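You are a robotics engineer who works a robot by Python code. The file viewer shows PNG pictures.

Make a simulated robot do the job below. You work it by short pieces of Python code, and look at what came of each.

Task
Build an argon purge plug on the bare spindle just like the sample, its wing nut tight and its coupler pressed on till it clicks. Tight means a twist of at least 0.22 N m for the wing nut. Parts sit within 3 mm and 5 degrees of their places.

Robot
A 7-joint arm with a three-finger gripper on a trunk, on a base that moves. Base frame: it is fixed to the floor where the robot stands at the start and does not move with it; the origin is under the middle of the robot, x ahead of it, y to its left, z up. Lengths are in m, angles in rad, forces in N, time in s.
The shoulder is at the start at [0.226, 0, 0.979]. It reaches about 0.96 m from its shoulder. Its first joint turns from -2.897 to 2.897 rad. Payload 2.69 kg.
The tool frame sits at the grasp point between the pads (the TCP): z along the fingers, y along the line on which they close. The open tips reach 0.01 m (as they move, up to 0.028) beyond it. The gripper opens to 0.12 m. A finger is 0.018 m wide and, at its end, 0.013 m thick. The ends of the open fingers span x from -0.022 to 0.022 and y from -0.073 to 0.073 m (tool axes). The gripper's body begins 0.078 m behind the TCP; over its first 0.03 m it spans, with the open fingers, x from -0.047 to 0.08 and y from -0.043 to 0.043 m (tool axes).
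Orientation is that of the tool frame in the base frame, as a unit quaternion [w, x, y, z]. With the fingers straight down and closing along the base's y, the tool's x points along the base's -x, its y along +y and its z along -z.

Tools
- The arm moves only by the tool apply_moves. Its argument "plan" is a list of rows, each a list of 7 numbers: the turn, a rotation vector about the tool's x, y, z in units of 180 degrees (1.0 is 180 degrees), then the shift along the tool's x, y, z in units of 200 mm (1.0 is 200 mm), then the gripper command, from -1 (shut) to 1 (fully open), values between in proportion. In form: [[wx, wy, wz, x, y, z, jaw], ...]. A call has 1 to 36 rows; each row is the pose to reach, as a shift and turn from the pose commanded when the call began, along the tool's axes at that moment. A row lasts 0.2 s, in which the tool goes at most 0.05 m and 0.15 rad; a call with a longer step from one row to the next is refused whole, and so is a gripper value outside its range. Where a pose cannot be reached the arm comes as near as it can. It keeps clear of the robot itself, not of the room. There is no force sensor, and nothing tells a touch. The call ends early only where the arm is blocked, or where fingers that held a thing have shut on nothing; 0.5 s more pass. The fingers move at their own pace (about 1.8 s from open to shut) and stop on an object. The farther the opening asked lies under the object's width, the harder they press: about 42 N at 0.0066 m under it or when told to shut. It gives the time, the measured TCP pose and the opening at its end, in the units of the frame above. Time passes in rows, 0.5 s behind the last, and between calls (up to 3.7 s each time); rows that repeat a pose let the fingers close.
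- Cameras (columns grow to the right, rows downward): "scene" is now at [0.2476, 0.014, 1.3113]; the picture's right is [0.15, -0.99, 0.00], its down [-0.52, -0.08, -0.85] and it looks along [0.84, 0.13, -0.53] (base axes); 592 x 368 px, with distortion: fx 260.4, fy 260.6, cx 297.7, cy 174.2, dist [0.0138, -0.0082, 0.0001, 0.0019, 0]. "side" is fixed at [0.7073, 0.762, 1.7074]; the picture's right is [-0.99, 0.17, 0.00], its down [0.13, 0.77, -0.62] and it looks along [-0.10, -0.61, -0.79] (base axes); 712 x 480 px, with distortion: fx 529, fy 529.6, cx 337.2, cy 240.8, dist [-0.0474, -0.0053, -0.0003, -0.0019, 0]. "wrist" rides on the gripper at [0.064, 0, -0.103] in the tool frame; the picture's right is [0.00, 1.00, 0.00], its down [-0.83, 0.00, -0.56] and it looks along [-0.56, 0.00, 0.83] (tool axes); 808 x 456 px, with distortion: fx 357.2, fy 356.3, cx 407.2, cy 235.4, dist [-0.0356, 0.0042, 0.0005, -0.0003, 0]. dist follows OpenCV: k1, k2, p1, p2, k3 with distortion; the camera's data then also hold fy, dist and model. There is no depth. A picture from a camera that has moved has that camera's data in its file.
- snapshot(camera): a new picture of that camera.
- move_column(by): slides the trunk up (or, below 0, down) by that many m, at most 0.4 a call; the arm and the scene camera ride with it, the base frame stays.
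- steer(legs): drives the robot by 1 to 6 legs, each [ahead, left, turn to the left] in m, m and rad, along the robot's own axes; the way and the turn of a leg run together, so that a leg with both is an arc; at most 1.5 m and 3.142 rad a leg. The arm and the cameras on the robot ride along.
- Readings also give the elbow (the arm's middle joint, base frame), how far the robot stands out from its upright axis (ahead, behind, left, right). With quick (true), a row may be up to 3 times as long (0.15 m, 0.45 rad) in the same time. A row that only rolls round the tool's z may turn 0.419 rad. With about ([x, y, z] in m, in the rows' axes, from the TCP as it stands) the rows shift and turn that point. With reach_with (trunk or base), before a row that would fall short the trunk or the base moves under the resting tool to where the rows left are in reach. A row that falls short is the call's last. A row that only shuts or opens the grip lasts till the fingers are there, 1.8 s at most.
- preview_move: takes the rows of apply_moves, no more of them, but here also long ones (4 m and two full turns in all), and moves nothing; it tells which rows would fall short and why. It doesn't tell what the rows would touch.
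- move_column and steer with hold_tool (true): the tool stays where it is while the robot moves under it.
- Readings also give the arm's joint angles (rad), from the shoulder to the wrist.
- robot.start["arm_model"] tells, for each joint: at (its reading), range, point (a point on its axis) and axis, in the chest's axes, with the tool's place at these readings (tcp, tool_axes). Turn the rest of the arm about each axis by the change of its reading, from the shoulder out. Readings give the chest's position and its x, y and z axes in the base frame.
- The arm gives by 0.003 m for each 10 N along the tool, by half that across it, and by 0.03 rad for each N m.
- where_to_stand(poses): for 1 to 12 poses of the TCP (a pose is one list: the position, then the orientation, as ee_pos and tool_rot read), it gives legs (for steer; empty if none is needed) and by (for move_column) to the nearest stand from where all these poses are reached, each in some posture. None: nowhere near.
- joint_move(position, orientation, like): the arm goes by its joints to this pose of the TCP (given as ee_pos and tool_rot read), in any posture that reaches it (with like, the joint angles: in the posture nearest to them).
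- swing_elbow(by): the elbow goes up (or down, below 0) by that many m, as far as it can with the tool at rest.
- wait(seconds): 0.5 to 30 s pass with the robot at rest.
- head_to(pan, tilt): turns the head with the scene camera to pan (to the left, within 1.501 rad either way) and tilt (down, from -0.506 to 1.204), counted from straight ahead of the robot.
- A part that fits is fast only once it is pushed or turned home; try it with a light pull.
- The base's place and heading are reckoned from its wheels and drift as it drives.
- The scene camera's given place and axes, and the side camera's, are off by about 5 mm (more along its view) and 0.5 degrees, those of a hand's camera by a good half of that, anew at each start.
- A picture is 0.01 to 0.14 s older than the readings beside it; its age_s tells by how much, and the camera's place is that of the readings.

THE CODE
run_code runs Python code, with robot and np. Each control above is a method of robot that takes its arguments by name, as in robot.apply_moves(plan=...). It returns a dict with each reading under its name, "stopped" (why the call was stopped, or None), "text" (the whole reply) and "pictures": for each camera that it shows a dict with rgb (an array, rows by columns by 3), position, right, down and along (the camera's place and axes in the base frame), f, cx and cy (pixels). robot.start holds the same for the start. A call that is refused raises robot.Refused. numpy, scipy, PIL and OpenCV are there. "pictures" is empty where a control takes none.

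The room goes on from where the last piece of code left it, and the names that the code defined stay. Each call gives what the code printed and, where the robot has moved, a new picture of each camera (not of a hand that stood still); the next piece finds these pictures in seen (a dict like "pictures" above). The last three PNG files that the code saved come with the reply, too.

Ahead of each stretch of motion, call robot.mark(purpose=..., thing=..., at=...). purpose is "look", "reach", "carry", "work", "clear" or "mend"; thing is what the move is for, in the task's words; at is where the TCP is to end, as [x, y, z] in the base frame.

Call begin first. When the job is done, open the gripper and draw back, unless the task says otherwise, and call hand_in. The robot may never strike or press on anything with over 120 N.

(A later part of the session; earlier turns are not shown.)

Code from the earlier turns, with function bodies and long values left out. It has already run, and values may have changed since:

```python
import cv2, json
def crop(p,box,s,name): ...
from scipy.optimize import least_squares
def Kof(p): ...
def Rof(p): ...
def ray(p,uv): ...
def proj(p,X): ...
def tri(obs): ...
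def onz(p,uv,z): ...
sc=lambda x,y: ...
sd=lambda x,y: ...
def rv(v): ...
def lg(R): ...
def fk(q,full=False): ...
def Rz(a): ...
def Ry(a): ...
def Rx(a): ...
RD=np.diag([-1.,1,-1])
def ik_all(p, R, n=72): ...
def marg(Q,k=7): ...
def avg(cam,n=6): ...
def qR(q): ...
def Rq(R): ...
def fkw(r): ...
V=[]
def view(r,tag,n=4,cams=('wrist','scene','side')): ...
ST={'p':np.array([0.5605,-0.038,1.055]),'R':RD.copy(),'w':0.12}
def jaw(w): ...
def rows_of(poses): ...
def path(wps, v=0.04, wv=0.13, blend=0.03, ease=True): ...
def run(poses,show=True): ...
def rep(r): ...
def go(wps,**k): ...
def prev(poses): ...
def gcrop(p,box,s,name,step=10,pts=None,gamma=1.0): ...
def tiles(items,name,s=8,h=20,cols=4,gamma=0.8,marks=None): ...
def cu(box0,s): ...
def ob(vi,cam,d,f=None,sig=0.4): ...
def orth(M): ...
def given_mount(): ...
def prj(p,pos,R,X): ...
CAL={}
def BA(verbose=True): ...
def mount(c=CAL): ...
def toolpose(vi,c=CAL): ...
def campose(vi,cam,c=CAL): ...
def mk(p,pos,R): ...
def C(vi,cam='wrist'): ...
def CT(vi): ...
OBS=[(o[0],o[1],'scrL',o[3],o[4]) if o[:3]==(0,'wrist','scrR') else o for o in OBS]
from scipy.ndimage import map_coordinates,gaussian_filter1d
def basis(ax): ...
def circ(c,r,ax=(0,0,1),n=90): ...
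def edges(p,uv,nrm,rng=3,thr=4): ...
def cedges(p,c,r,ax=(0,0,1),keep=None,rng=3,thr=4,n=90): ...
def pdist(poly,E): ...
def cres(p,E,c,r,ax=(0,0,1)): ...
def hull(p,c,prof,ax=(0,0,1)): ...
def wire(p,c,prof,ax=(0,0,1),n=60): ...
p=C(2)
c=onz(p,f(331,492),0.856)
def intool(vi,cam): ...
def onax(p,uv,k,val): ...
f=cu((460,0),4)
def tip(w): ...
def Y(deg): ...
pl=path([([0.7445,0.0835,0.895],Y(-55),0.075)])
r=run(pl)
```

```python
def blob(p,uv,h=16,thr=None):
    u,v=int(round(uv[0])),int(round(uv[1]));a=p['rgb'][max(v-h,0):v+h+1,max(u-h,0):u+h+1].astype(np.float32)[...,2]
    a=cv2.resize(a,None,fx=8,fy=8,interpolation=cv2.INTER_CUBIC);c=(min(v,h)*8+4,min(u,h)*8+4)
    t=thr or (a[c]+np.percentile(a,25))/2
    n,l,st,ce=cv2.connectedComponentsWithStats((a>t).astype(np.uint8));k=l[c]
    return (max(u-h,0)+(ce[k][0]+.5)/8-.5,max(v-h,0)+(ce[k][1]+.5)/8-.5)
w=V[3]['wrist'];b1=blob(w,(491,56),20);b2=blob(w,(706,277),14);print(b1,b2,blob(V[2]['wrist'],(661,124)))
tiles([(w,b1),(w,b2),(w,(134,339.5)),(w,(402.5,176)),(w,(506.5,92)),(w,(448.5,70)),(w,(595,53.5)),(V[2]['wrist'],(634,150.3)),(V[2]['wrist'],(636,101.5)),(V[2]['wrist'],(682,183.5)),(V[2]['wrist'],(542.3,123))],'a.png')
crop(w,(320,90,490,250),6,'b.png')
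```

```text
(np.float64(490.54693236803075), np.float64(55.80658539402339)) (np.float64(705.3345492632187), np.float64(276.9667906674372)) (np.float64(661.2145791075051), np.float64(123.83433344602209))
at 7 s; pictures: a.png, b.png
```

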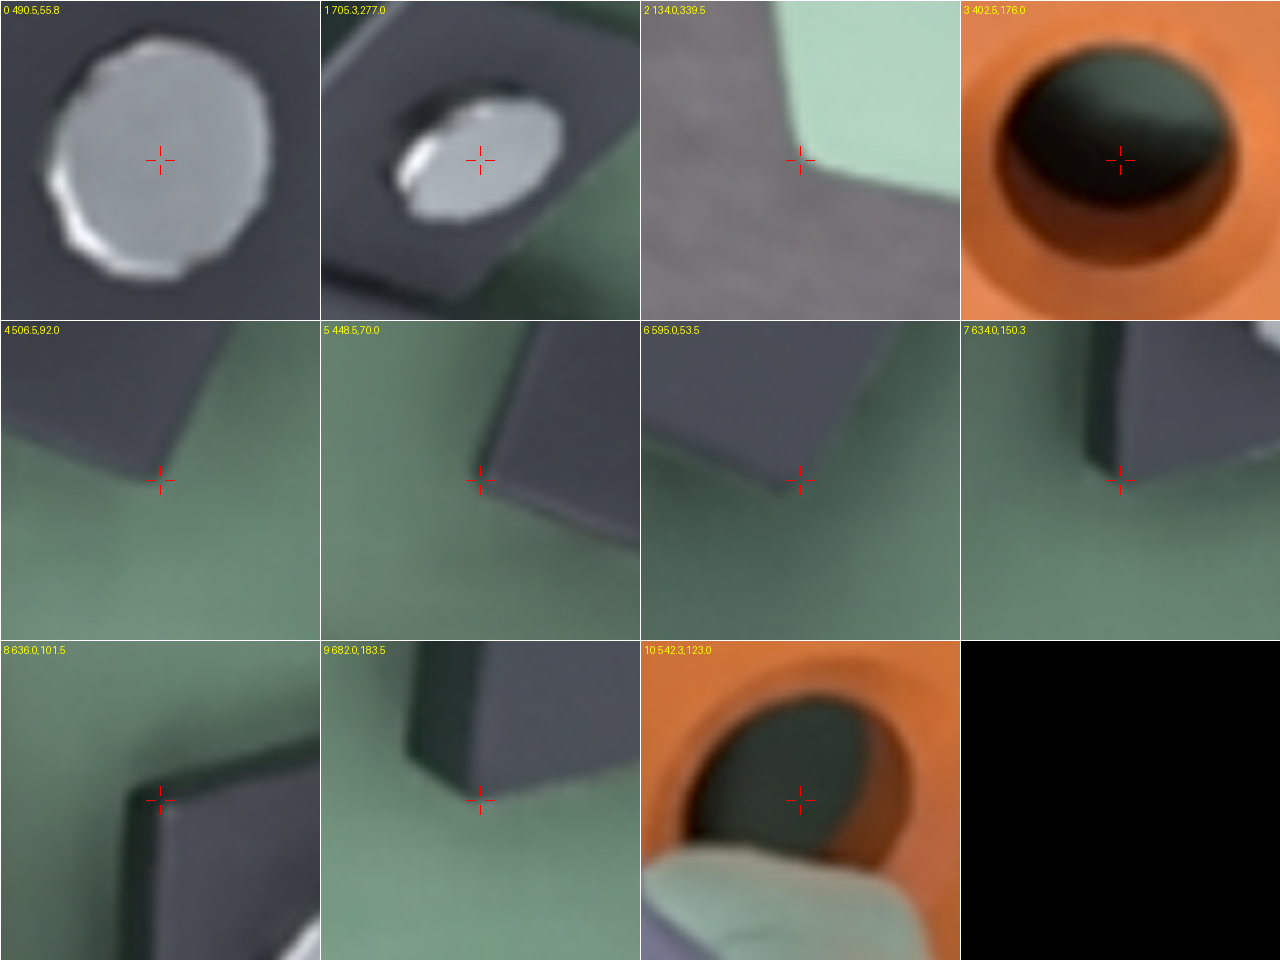

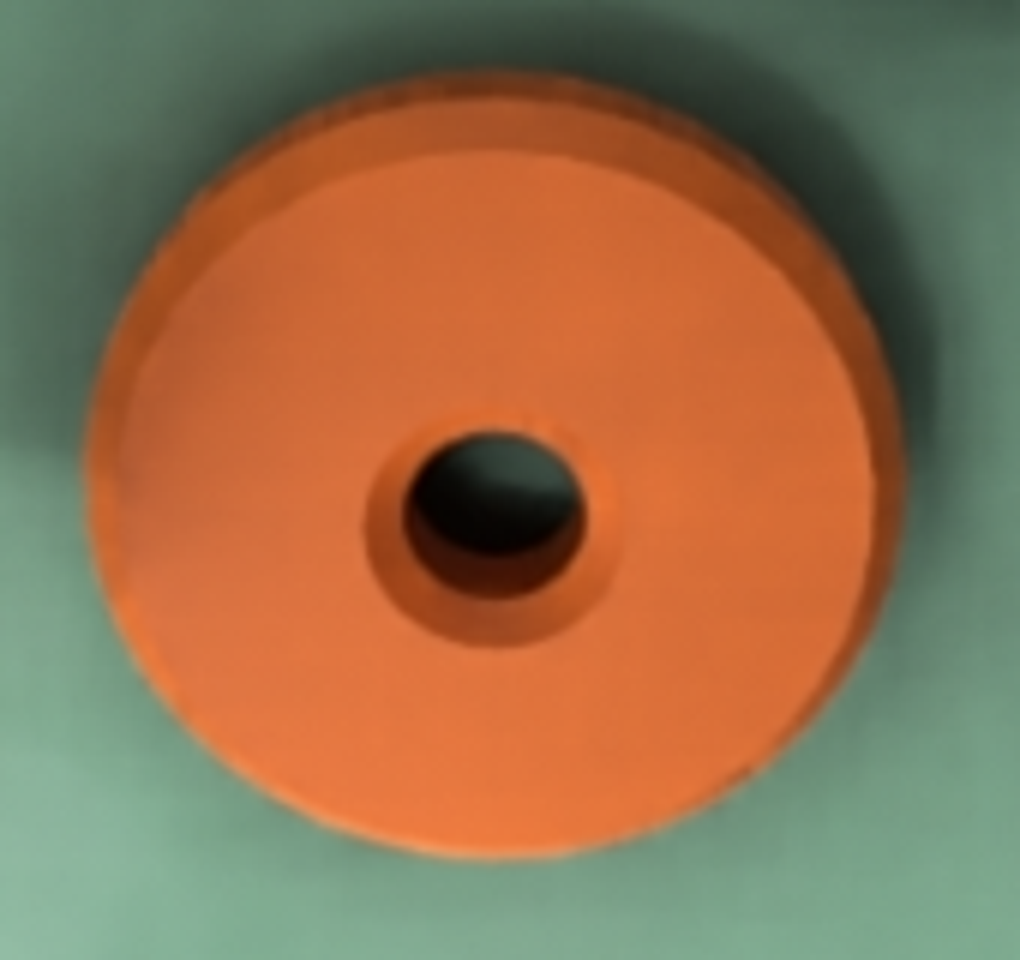

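```python
ob(3,'wrist',{'scrR':b1,'sampScrL':b2,'cornerNR':(133.8,340),'seal1':(402.1,175.4),'lugA':(506.2,93),'lugB':(448.7,71),'plateA':(594,55.5)})
ob(2,'wrist',{'seal1':(542,123.2),'lugA':(633.7,150.8),'lugB':(635.8,101.7),'plateA':(680.6,183.7)})
BA()
print(toolpose(3)[0]-V[3]['cp'],lg(toolpose(3)[1]@V[3]['cR'].T))
p=C(3);f=cu((320,90),6);c=CAL['X']['seal1']
def fitcirc(p,uvs,xy=None,z=None):
    E=np.array(uvs,float)
    if xy is not None:
        s=least_squares(lambda x:cres(p,E,[*xy,x[0]],x[1]),[z,np.linalg.norm(onz(p,E[0],z)[:2]-xy)],x_scale=1e-3)
    else:
        Pz=np.array([onz(p,e,z) for e in E])[:,:2];m=Pz.mean(0)
        s=least_squares(lambda x:np.linalg.norm(Pz-x[:2],axis=1)-x[2],[*m,0.01],x_scale=1e-3,loss='soft_l1',f_scale=2e-4)
    return s.x
print('bore',fitcirc(p,cedges(p,c,0.0062),z=c[2]))
print('top',fitcirc(p,[f(*q) for q in [(500,149),(873,490),(120,480),(700,202),(250,237),(820,690)]],c[:2],0.859))
print('rim top',fitcirc(p,[f(*q) for q in [(500,98),(906,470),(84,470),(650,125),(350,122)]],c[:2],0.857))
print('rim bot',fitcirc(p,[f(*q) for q in [(500,67),(650,102),(350,97),(780,198),(200,205)]],c[:2],0.85))
print('chamf',fitcirc(p,[f(*q) for q in [(497,648),(364,527),(626,527),(400,612)]],c[:2],0.859))
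print('outer',fitcirc(p,cedges(p,c,0.028,keep=lambda u,v:140<v<200),z=c[2]))
for q,rr in (((497,555),0.0062),((500,67),0.028)):
    print([(z,round(np.linalg.norm(onz(p,f(*q),z)[:2]-c[:2]),4)) for z in (0.848,0.85,0.852)])
```

```text
cost 16.22496866077773 75 Mp [ 0.0644  0.0001 -0.1034]
wr [-0.0037 -0.0003  0.0055  0.0005 -0.004   0.0051] +- [0.0003 0.0004 0.0006 0.0023 0.002  0.0016]
scene [-0.0036 -0.0044  0.0019  0.0021  0.0071 -0.0037] +- [0.0027 0.0038 0.0036 0.0052 0.0048 0.0043]
side [-0.0054  0.0046  0.003  -0.0057  0.0053 -0.0018] +- [0.0044 0.0043 0.0047 0.0042 0.0041 0.0032]
odo [-0.0002  0.0011 -0.0008] +- [0.0011 0.0015 0.002 ]
ab [0.0092 0.0129] +- [0.0001 0.0001]
zt {0.1198: 0.0099, 0.0744: 0.0242}
orR [0.748  0.0197 0.8585] +- [1.0183 0.5733 1.3751]
orL [0.8243 0.4063 0.8605] +- [1.4916 1.6834 2.4171]
blueFar [0.8439 0.285  0.8717] +- [1.3705 1.4363 2.0918]
blueNear [0.731  0.4249 0.8726] +- [1.4462 1.6997 2.3585]
white [0.6231 0.3706 0.8801] +- [1.3873 1.5984 2.2154]
nut [0.8961 0.1865 0.8641] +- [1.3217 0.868  1.3675]
coupler [0.8048 0.2037 0.888 ] +- [0.7769 0.9943 1.0926]
spTop [0.7286 0.1869 1.0315] +- [1.3056 1.4113 1.6812]
sampTop [0.9185 0.0757 1.0577] +- [1.7026 1.5792 1.7252]
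scrL [0.7132 0.2374 0.8556] +- [1.0812 1.1614 1.4407]
scrR [0.7435 0.1371 0.8558] +- [0.4482 0.3933 0.9828]
sampScrL [0.9042 0.1256 0.855 ] +- [1.0514 0.5028 1.1026]
cornerFarR [ 1.0302 -0.0046  0.8467] +- [1.8801 0.8936 1.547 ]
cornerNR [ 0.6711 -0.1108  0.8471] +- [0.5148 0.9046 1.0162]
sampScrR [0.9335 0.0255 0.855 ] +- [5.2379 0.6216 3.62  ]
lab1 [0.8856 0.0231 0.8548] +- [2.5817 0.5279 2.2644]
lab2 [0.8888 0.023  0.8735] +- [4.0711 0.5175 3.0574]
lab3 [0.8767 0.1091 0.8644] +- [7.4791 3.4621 6.1769]
seal1 [0.7436 0.0826 0.8572] +- [0.4098 0.3449 0.9159]
lugA [0.7576 0.131  0.8525] +- [0.48   0.3932 1.0189]
lugB [0.7352 0.1245 0.852 ] +- [0.4218 0.3772 0.999 ]
plateA [0.7729 0.1584 0.8559] +- [0.5671 0.475  1.0908]
vn 0 [ 0.   0.1 -0.1  0.   0.2 -0.2]
vn 1 [ 0.2 -0.1  0.3 -0.  -0.7 -0.3]
vn 2 [-0.4  0.2 -0.4 -0.2  0.3  0.7]
vn 3 [ 0.2 -0.1  0.2  0.1 -0.2 -0.3]
[ 0.0008  0.0011 -0.0002] [-0.0007  0.0016  0.0006]
bore [0.7437 0.0824 0.0063]
top [0.8603 0.0255]
rim top [0.8576 0.028 ]
rim bot [0.8453 0.0268]
chamf [0.8601 0.0088]
outer [0.7436 0.0826 0.028 ]
[(0.848, np.float64(0.0075)), (0.85, np.float64(0.0065)), (0.852, np.float64(0.0056))]
[(0.848, np.float64(0.0276)), (0.85, np.float64(0.028)), (0.852, np.float64(0.0285))]
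at 7 s; pictures: none, as the robot has not moved
```

```python
ZT=0.848
def grip(w): return [(ST['p'],ST['R'],w)]
robot.mark(purpose='reach',thing='first orange seal of the purge plug',at=[0.7436,0.0825,0.877])
pl=path([([0.743,0.082,0.877],None,0.066)],v=0.012);pl+=[(pl[-1][0],pl[-1][1],0.0515)]
r=run(pl)
if 0.052<r['grip_width']<0.058 and not r['stopped']:
    v=view(r,'grip seal1',cams=('wrist',))
    robot.mark(purpose='carry',thing='first orange seal onto the spindle',at=[0.7286,0.187,0.96])
    r=go([([0.744,0.082,0.97],None,None),([0.747,0.12,1.072],None,None),([0.749,0.158,1.072],None,None)]);v=view(r,'seal1 by spindle')
```

```text
t 9.5 cmd [0.743 0.082 0.877] ee-cmd mm [1.2 0.9 0.9] fk-cmd [0.7 1.2 0.9] rot [ 0.0009  0.0018 -0.0005] w 0.0551 
  q [1.047, 1.854, -1.56, 1.929, -1.3, 1.484, -1.311] chest [0.1834, 0.1119, 1.0346] elbow [0.4869, -0.1714, 1.1343]
view 4 grip seal1
t 11.4 cmd [0.749 0.158 1.072] ee-cmd mm [-0.5 -0.7  0.6] fk-cmd [1.4 0.2 1.9] rot [ 0.0009  0.0018 -0.0005] w 0.0551 
  q [0.846, 2.061, -1.283, 1.637, -1.049, 1.791, -1.258] chest [0.1835, 0.1118, 1.035] elbow [0.5161, -0.0999, 1.2116]
view 5 seal1 by spindle
at 11 s; pictures: scene, wrist, side
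```

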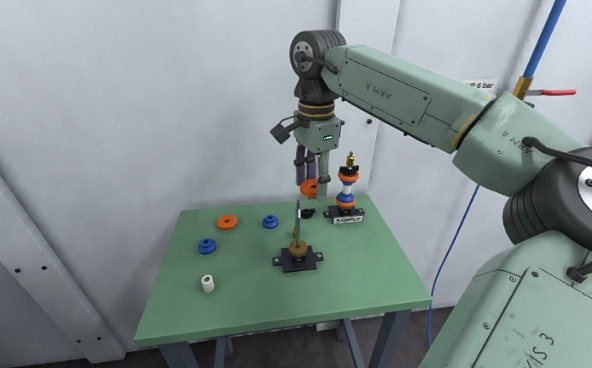

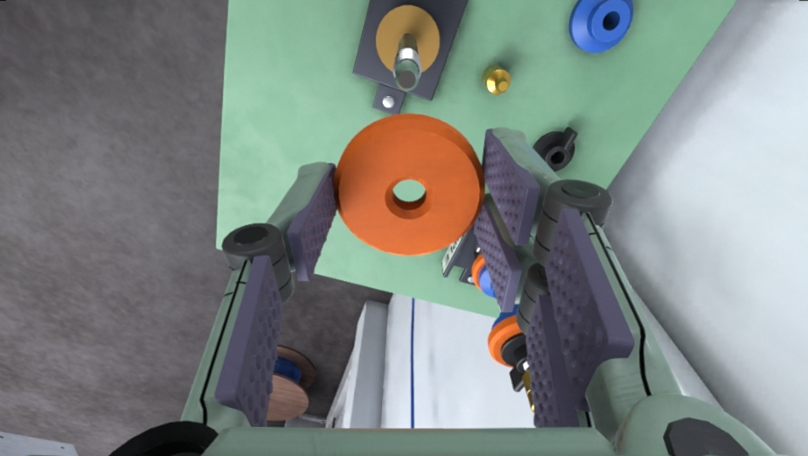

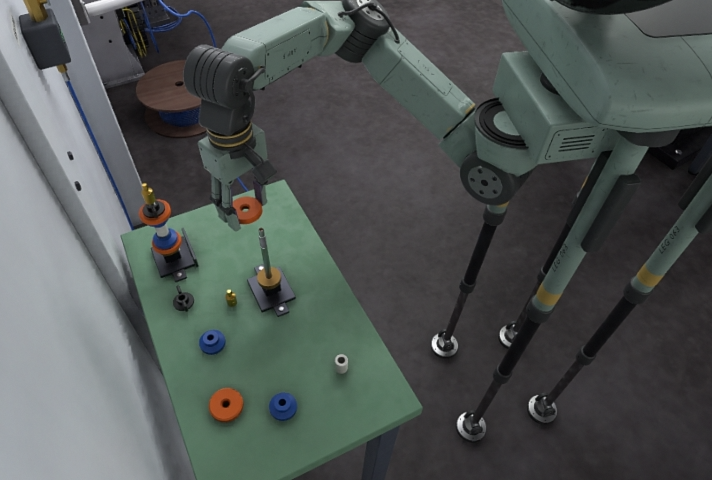

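```python
w=V[5]['wrist'];p=C(5)
print(toolpose(5)[0]-V[5]['cp'],lg(toolpose(5)[1]@V[5]['cR'].T),toolpose(4)[0]-V[4]['cp'])
crop(w,(345,0,525,120),8,'a.png')
ks=['scrR','coupler','nut','blueFar','cornerNR','plateA','lugB','spTop']
tiles([(w,proj(p,CAL['X'][k])[0],k) for k in ks],'b.png')
SEAL=[(0.0255,0),(0.028,0.0025),(0.028,0.0095),(0.0255,0.012)]
def fit_seal(p,c0,ax0,keep=None,free=True):
    # c0: centre of the far (lower) face, ax0 toward the camera side
    x=np.r_[c0,0,0];e1,e2,a0=basis(ax0)
    for rng in (6,3,2):
        ax=basis(a0+x[3]*e1+x[4]*e2)[2]
        H=hull(p,x[:3],SEAL,ax);t=np.roll(H,-1,0)-np.roll(H,1,0);nr=np.c_[t[:,1],-t[:,0]];nr/=np.linalg.norm(nr,axis=1)[:,None]
        E1=edges(p,H,nr,rng,8);E2=cedges(p,x[:3]+ax*0.0095,0.00625,ax,rng=rng,n=40)
        def res(x):
            ax=basis(a0+x[3]*e1+x[4]*e2)[2]
            return np.r_[pdist(hull(p,x[:3],SEAL,ax),E1),cres(p,E2,x[:3]+ax*0.0095,0.00625,ax),x[3:]*(0 if free else 1e4)]
        s=least_squares(res,x,x_scale=[1e-3]*3+[.02]*2,loss='cauchy',f_scale=0.5);x=s.x
    return x[:3],basis(a0+x[3]*e1+x[4]*e2)[2],np.median(np.abs(s.fun))
for vi in (4,5): print(fit_seal(CT(vi),[0,0,0.03],[0,0,-1]))
c,ax,_=fit_seal(CT(5),[0,0,0.03],[0,0,-1])
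gcrop(w,(320,100,500,270),6,'c.png',pts=wire(CT(5),c,SEAL[1:]+[(0.00625,0.0095),(0.00625,0.0025),(0.00875,0.012)],ax))
```

```text
[0.0004 0.0005 0.0013] [-0.      0.0008 -0.0021] [-0.0002  0.0002  0.0003]
(array([-0.0007,  0.0003,  0.0296]), array([ 0.0084,  0.0048, -1.    ]), np.float64(0.11179626423027221))
(array([-0.0009,  0.0003,  0.03  ]), array([ 0.0054, -0.0056, -1.    ]), np.float64(0.13089022913742548))
at 11 s; pictures: a.png, b.png, c.png
```

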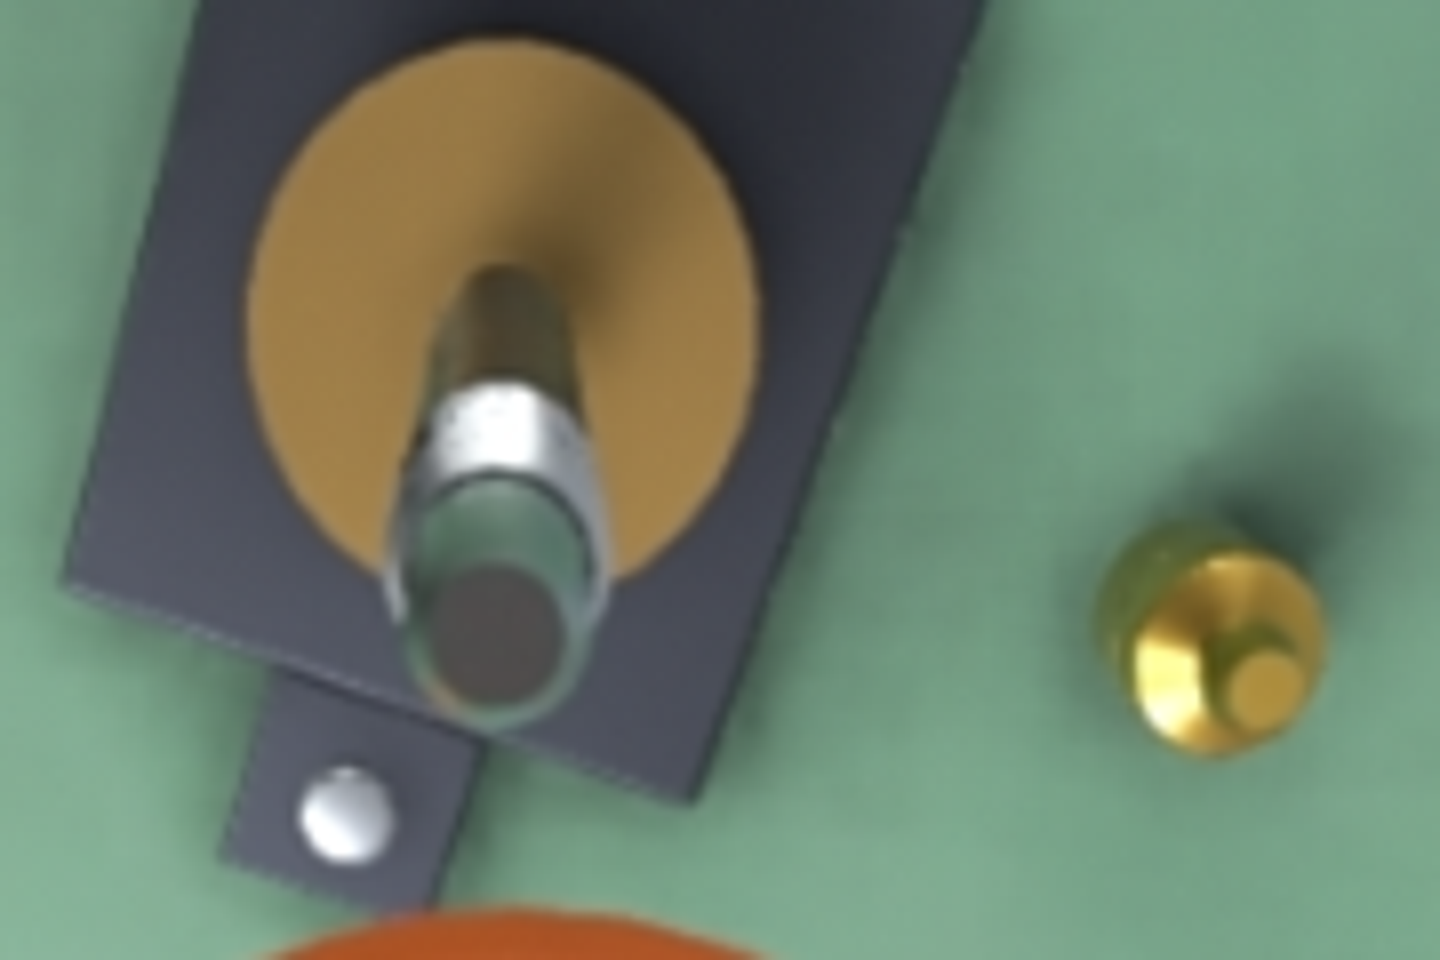

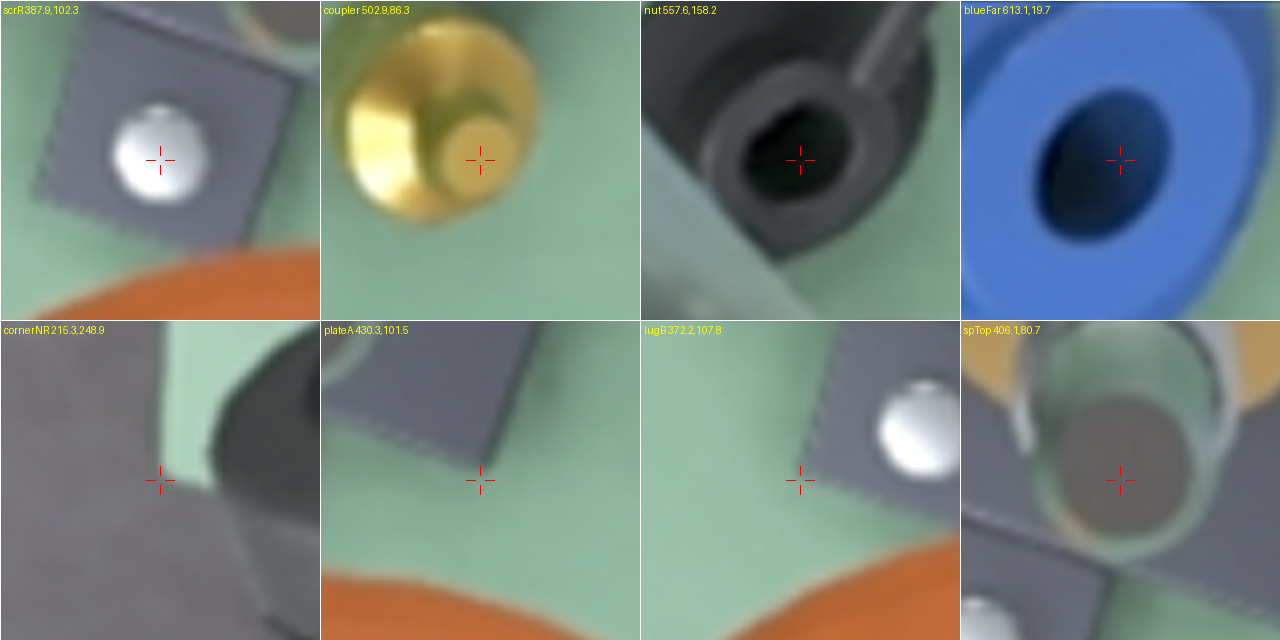

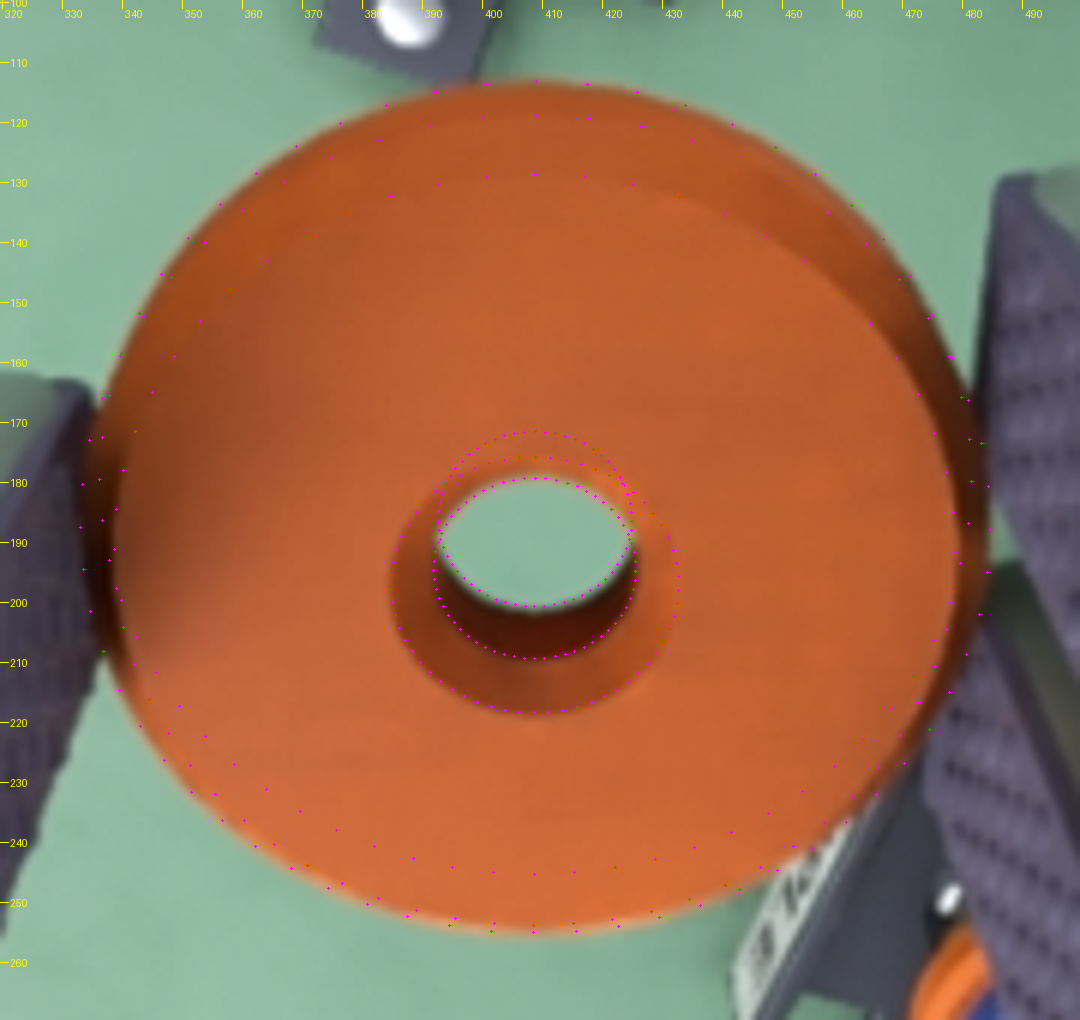

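```python
f=cu((345,0),8)
ob(5,'wrist',{'scrR':(347,817),'coupler':(1265,693),'spTop':(498,636),'plateA':(693,806),'lugB':(219,858),'plateB':(59,587)},f)
ob(2,'wrist',{'plateB':(965,126)},cu((460,0),4),0.7)
ob(5,'wrist',{'nut':(557.3,157.2),'blueFar':(610.9,20.4),'cornerNR':(215.3,248.3)})
BA(False)
for k in ('spTop','scrR','scrL','coupler','nut','blueFar','blueNear','white','orL'): print(k,CAL['X'][k])
print(CAL['wr'],CAL['Mp'],{k:np.round(x*1e3,1) for k,x in CAL['vn'].items()})
p=C(5)
E=cedges(p,onz(p,f(503,322),0.888),0.022,keep=lambda u,v:v<68,rng=5)
for z in (0.884,0.888,0.892): print('collar',z,fitcirc(p,E,z=z))
S=CAL['X']['spTop']
print('tip flat',fitcirc(p,[f(*q) for q in [(430,636),(567,636),(498,564),(498,707)]],z=S[2]))
print('tip',fitcirc(p,[f(*q) for q in [(402,630),(594,630),(498,730)]],S[:2],1.028))
print('thread top',fitcirc(p,[f(*q) for q in [(386,575),(613,575),(500,455)]],S[:2],1.01))
ps=C(0,'side');g=cu((165,205),9)
def zon(p,uv,xy):
    o,d=ray(p,uv);t=(np.array(xy)-o[:2])@d[:2]/(d[:2]@d[:2]);return o+d*t
for q in [(863,218),(875,272),(888,372),(936,642)]: print(zon(ps,g(*q),S[:2]))
tp,tR=toolpose(5);print('tool-cmd',tp-ST['p'],lg(tR@ST['R'].T),'spindle in tool',tR.T@(S-tp),fit_seal(CT(5),[0,0,0.03],[0,0,-1]))
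```

```text
spTop [0.7288 0.1874 1.0313]
scrR [0.7436 0.1373 0.8557]
scrL [0.7132 0.2374 0.8557]
coupler [0.8047 0.2036 0.8882]
nut [0.8957 0.1868 0.8641]
blueFar [0.8439 0.284  0.8703]
blueNear [0.731  0.4245 0.8722]
white [0.6232 0.3702 0.8799]
orL [0.8242 0.406  0.86  ]
[-0.0038 -0.0002  0.0054  0.0009 -0.0044  0.0044] [ 0.0645 -0.0001 -0.1033] {0: array([ 0. ,  0.1, -0.1, -0. ,  0.2, -0.2]), 1: array([ 0.2, -0.1,  0.2, -0.2, -0.6, -0.2]), 2: array([-0.4,  0.1, -0.5, -0.2,  0.4,  0.5]), 3: array([ 0.1,  0.1,  0.2,  0.3, -0.1, -0.2]), 5: array([ 0.1, -0.1,  0.1, -0.2, -0.3,  0.1])}
collar 0.884 [0.7295 0.1864 0.0228]
collar 0.888 [0.7293 0.1867 0.0225]
collar 0.892 [0.7291 0.187  0.0222]
tip flat [0.7289 0.1874 0.0031]
tip [1.0299 0.0044]
thread top [1.016  0.0057]
[0.729  0.1874 1.0318]
[0.7285 0.1873 1.0159]
[0.7292 0.1874 0.9856]
[0.7288 0.1874 0.8946]
tool-cmd [0.0007 0.0004 0.0014] [-0.0001  0.0011 -0.0013] spindle in tool [ 0.0357 -0.0005  0.0421] (array([-0.0009,  0.0003,  0.0299]), array([ 0.006 , -0.0055, -1.    ]), np.float64(0.12417965327953424))
at 11 s; pictures: none, as the robot has not moved
```

```python
SP=np.array([0.7288,0.1874]);ZS=1.0313
off=np.array([0.0006,0.0004,0.001])
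xy=SP-(ST['R']@[-0.0009,0.0003,0.03])[:2]-off[:2]
robot.mark(purpose='carry',thing='first orange seal onto the spindle',at=[*xy,0.96])
pl=path([([*xy,1.068],None,None)],v=0.02)
ST0=dict(ST);ST.update(p=pl[-1][0]);pl+=path([([*xy,1.035],None,None)],v=0.008);ST.update(p=pl[-1][0]);pl+=path([([*xy,0.959],None,None)],v=0.018);ST.update(ST0)
r=run(pl);v=view(r,'seal1 on')
print(toolpose(-1)[0]-ST['p'],fit_seal(CT(-1),[0,0,0.03],[0,0,-1]))
```

```text
t 14.8 cmd [0.7274 0.1876 0.959 ] ee-cmd mm [1.1 0.  0.7] fk-cmd [1.3 0.  1.5] rot [ 0.0009  0.0018 -0.0005] w 0.0551 
  q [0.834, 1.894, -1.375, 1.888, -1.203, 1.648, -1.08] chest [0.1835, 0.1119, 1.0349] elbow [0.536, -0.1175, 1.1542]
view 6 seal1 on
[ 0.0001 -0.0005  0.0001] (array([-0.0008,  0.0003,  0.0299]), array([ 0.0089,  0.0049, -0.9999]), np.float64(0.11273740161028083))
at 15 s; pictures: scene, wrist, side
```

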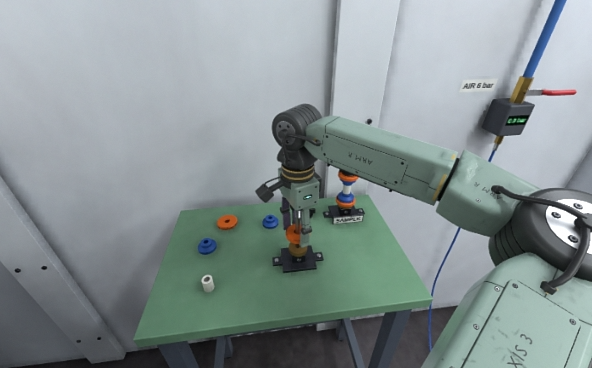

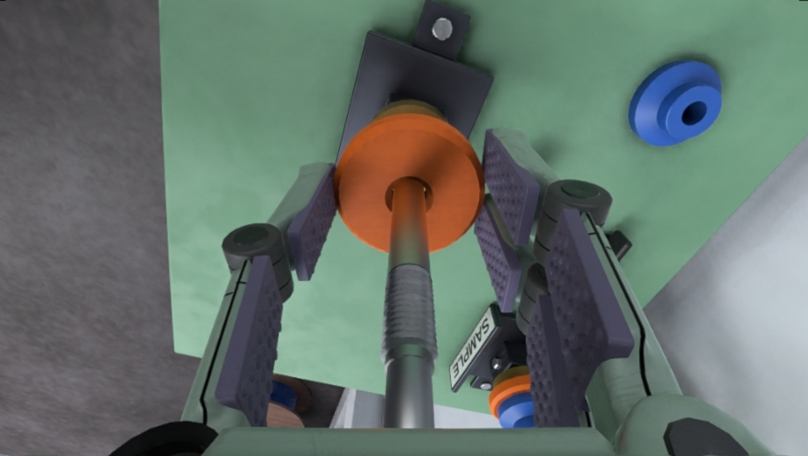

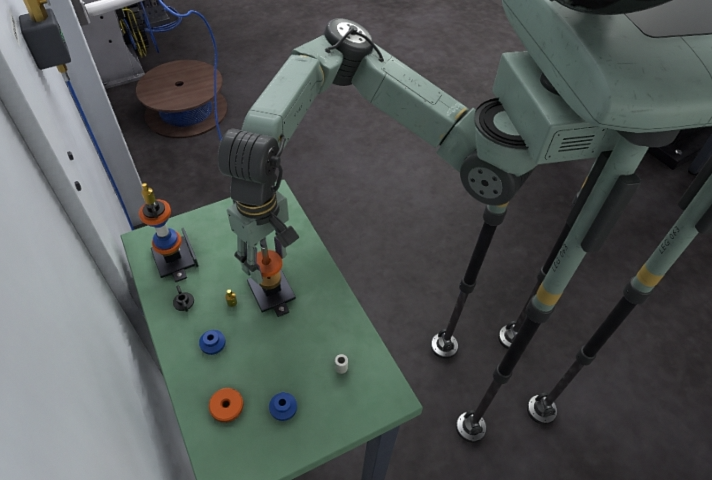

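```python
w=V[6]['wrist']
b=blob(w,(442,29),18);print(b)
crop(w,(620,50,730,155),9,'a.png');crop(w,(350,160,470,440),4,'b.png')
tiles([(w,b),(w,(694,113)),(w,(174,351.5)),(w,(486,385.5))],'c.png')
```

```text
(np.float64(441.96605481727573), np.float64(28.50001937984496))
at 15 s; pictures: a.png, b.png, c.png
```

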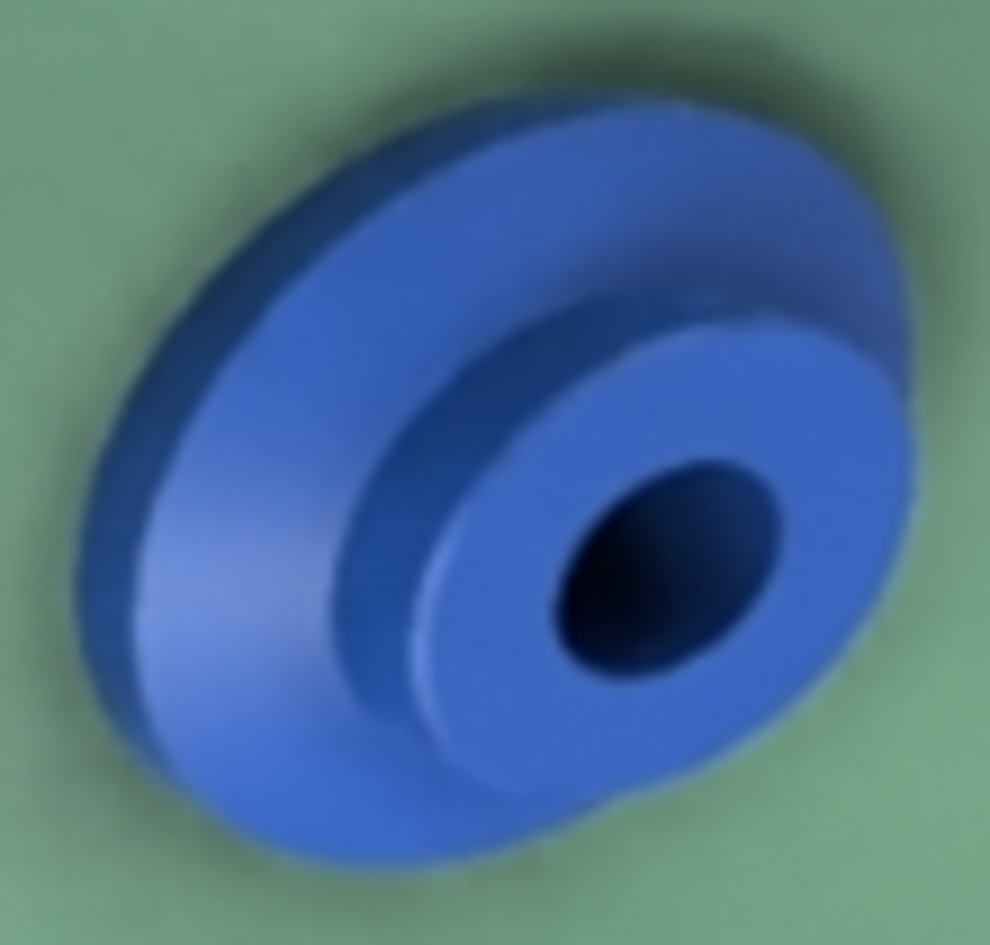

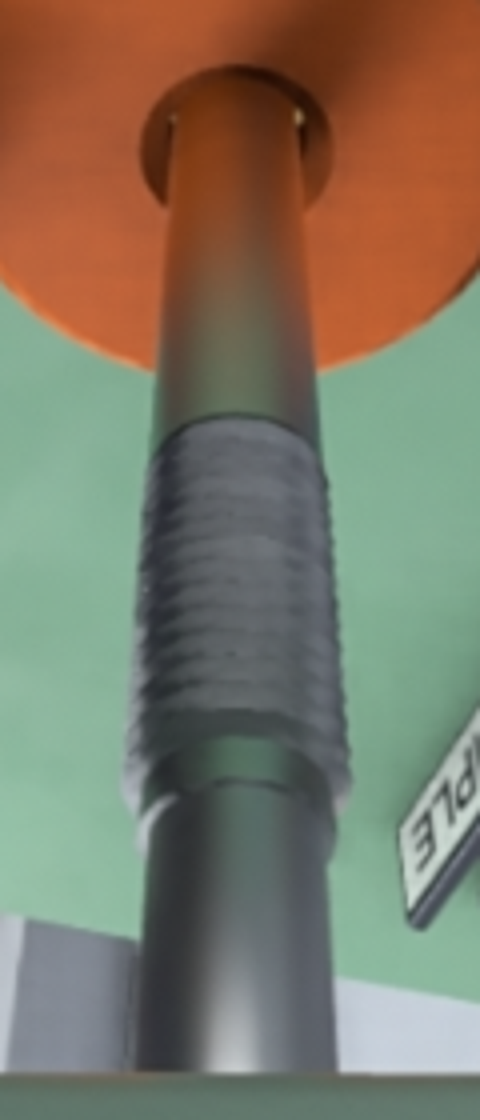

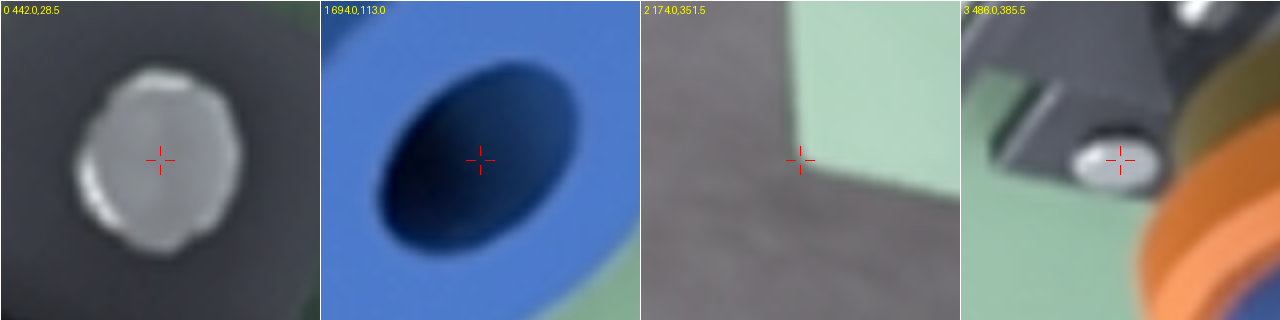

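```python
ob(6,'wrist',{'scrL':b,'blueFar':(693.8,112.9),'cornerNR':(173.8,352),'sampScrR':(485.6,385.8)})
BA(False)
for k in ('spTop','scrR','scrL','coupler','nut','blueFar','blueNear','white','orL','cornerNR'): print(k,CAL['X'][k])
p=C(6);f=cu((620,50),9);c=CAL['X']['blueFar']
print('bore',fitcirc(p,cedges(p,c,0.006),z=c[2]))
for nm,qs,z in [('hubtop',[(410,640),(470,470),(600,360),(760,312),(918,470),(850,650),(720,760)],0.87),('hubbot',[(331,600),(380,445),(520,330),(660,288),(360,700)],0.863),
 ('rimtop',[(133,620),(200,400),(400,190),(640,99),(880,220),(380,870),(220,820)],0.853),('rimbot',[(73,570),(150,360),(350,160),(520,92),(110,720)],0.848)]:
    print(nm,fitcirc(p,[f(*q) for q in qs],c[:2],z))
pt=CT(6);f=cu((350,160),4);tp,tR=toolpose(6);print(tp-ST['p'],tR.T@([*SP,1.0]-tp))
for l,r_ in [((162,290),(312,290)),((137,640),(340,640)),((124,770),(352,790)),((143,900),(331,900)),((136,1060),(339,1060))]:
    a,b_=onax(pt,f(*l),0,-0.001),onax(pt,f(*r_),0,-0.001);print('dia',b_[1]-a[1],'y',(a[1]+b_[1])/2,'z',tp[2]-a[2])
for q in [(236,415),(236,710),(236,735),(236,783)]: print(tp[2]-onax(pt,f(*q),0,0.0045)[2])
```

```text
spTop [0.7289 0.1872 1.0312]
scrR [0.7436 0.1372 0.856 ]
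scrL [0.714  0.2369 0.8559]
coupler [0.8046 0.2034 0.8885]
nut [0.8954 0.1866 0.8645]
blueFar [0.8438 0.2837 0.8702]
blueNear [0.7312 0.424  0.8722]
white [0.6235 0.3698 0.8799]
orL [0.8242 0.4054 0.8602]
cornerNR [ 0.6712 -0.1106  0.8476]
bore [0.8438 0.2836 0.0062]
hubtop [0.8695 0.0143]
hubbot [0.8605 0.0137]
rimtop [0.8559 0.0232]
rimbot [0.8489 0.0231]
[0.0006 0.     0.0006] [-0.0006  0.0005 -0.0404]
dia 0.011751728823108026 y 0.00023691900357117974 z 0.964090635544755
dia 0.011632673394963999 y 0.000211792935133306 z 1.000528796363587
dia 0.011803745748650873 y 0.00010886458635825814 z 1.0095611000809646
dia 0.0089962400961723 y 7.752337527123544e-05 z 1.0171146698147875
dia 0.008824776297445694 y 7.770195837662058e-05 z 1.02488979792658
0.9867239872975457
1.0102112348188
1.0117508418793035
1.0145603918357278
at 15 s; pictures: none, as the robot has not moved
```

```python
def seq(*segs):
    # segs: ('g',w) or (wps,kwargs)
    S0=dict(ST);pl=[]
    for s in segs:
        pl+=grip(s[1]) if isinstance(s[0],str) else path(s[0],**s[1])
        ST.update(p=np.array(pl[-1][0],float),R=pl[-1][1],w=pl[-1][2])
    ST.update(S0);return pl
robot.mark(purpose='clear',thing='first orange seal on the spindle',at=[*ST['p'][:2],1.07])
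r=run(seq(('g',0.064),([([*ST['p'][:2],1.068],None,None)],{})))
v=view(r,'above seal1')
robot.mark(purpose='reach',thing='first blue cone of the purge plug',at=[0.8438,0.2837,0.89])
r=go([([0.80,0.247,1.06],None,0.05),([0.8432,0.2834,0.96],None,0.044),([0.8432,0.2834,0.912],None,None)]);v=view(r,'hover cone1')
```

```text
t 16.6 cmd [0.7274 0.1876 1.068 ] ee-cmd mm [-1.8 -0.1  0.1] fk-cmd [-0.4 -1.1  1.2] rot [ 0.0009  0.0018 -0.0005] w 0.0636 
  q [0.812, 2.019, -1.225, 1.716, -1.063, 1.812, -1.134] chest [0.1835, 0.1119, 1.0349] elbow [0.5256, -0.0988, 1.2018]
view 7 above seal1
t 18.5 cmd [0.8432 0.2834 0.912 ] ee-cmd mm [ 1.2 -3.2 -1.1] fk-cmd [ 2.5 -2.8 -0.3] rot [-0.0009  0.0027 -0.0005] w 0.0441 
  q [0.419, 1.815, -1.567, 1.393, -1.332, 1.618, -1.199] chest [0.1836, 0.1118, 1.0349] elbow [0.6152, 0.0015, 1.1212]
view 8 hover cone1
at 18 s; pictures: scene, wrist, side
```

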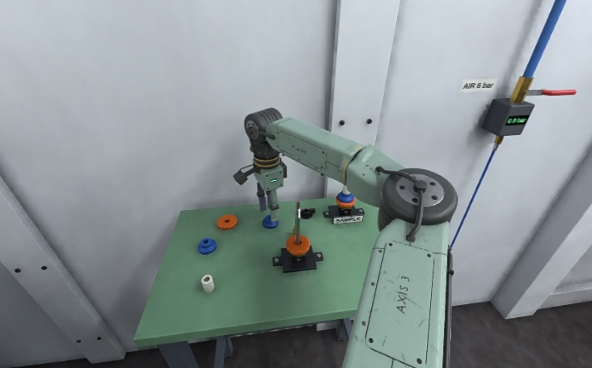

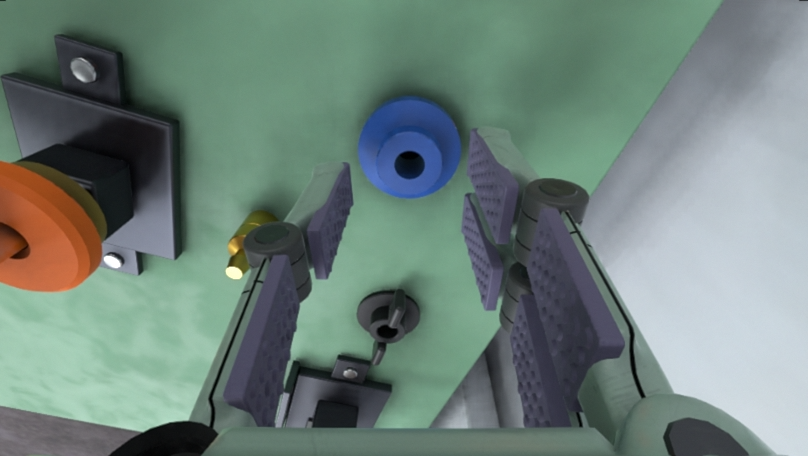

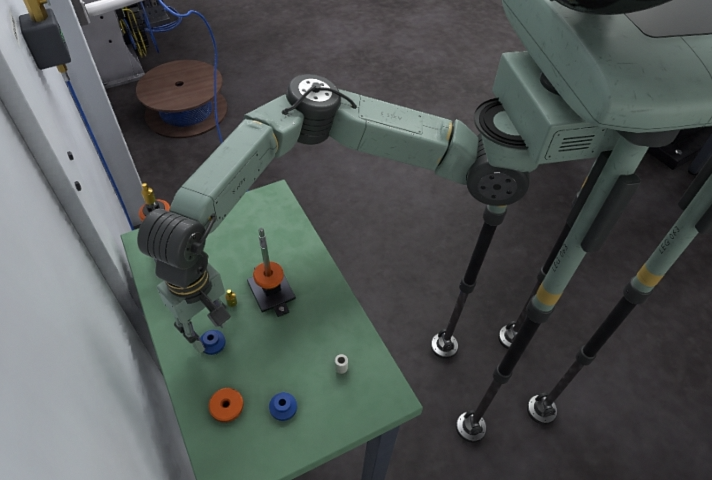

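```python
w=V[8]['wrist'];s2=robot.snapshot(camera='wrist')['pictures']['wrist'];print(w['position'],seen['wrist']['position'],s2['position'])
p=C(8);print(toolpose(8)[0]-ST['p'],toolpose(7)[0]-V[7]['cp'])
ks=['scrL','scrR','coupler','nut','blueFar','sampScrL']
tiles([(w,proj(p,CAL['X'][k])[0],k) for k in ks]+[(s2,proj(p,CAL['X'][k])[0],k) for k in ks],'b.png',cols=6,s=6)
gcrop(w,(345,280,435,375),10,'a.png',gamma=0.6)
gcrop(V[7]['wrist'],(0,0,808,456),1.5,'c.png',step=50)
```

```text
[0.8067 0.3334 1.0139] [0.8067 0.3334 1.0139] [0.8067 0.3334 1.0139]
[ 0.0007 -0.0028 -0.0012] [-0.0025 -0.0017  0.0006]
at 18 s; pictures: b.png, a.png, c.png
```

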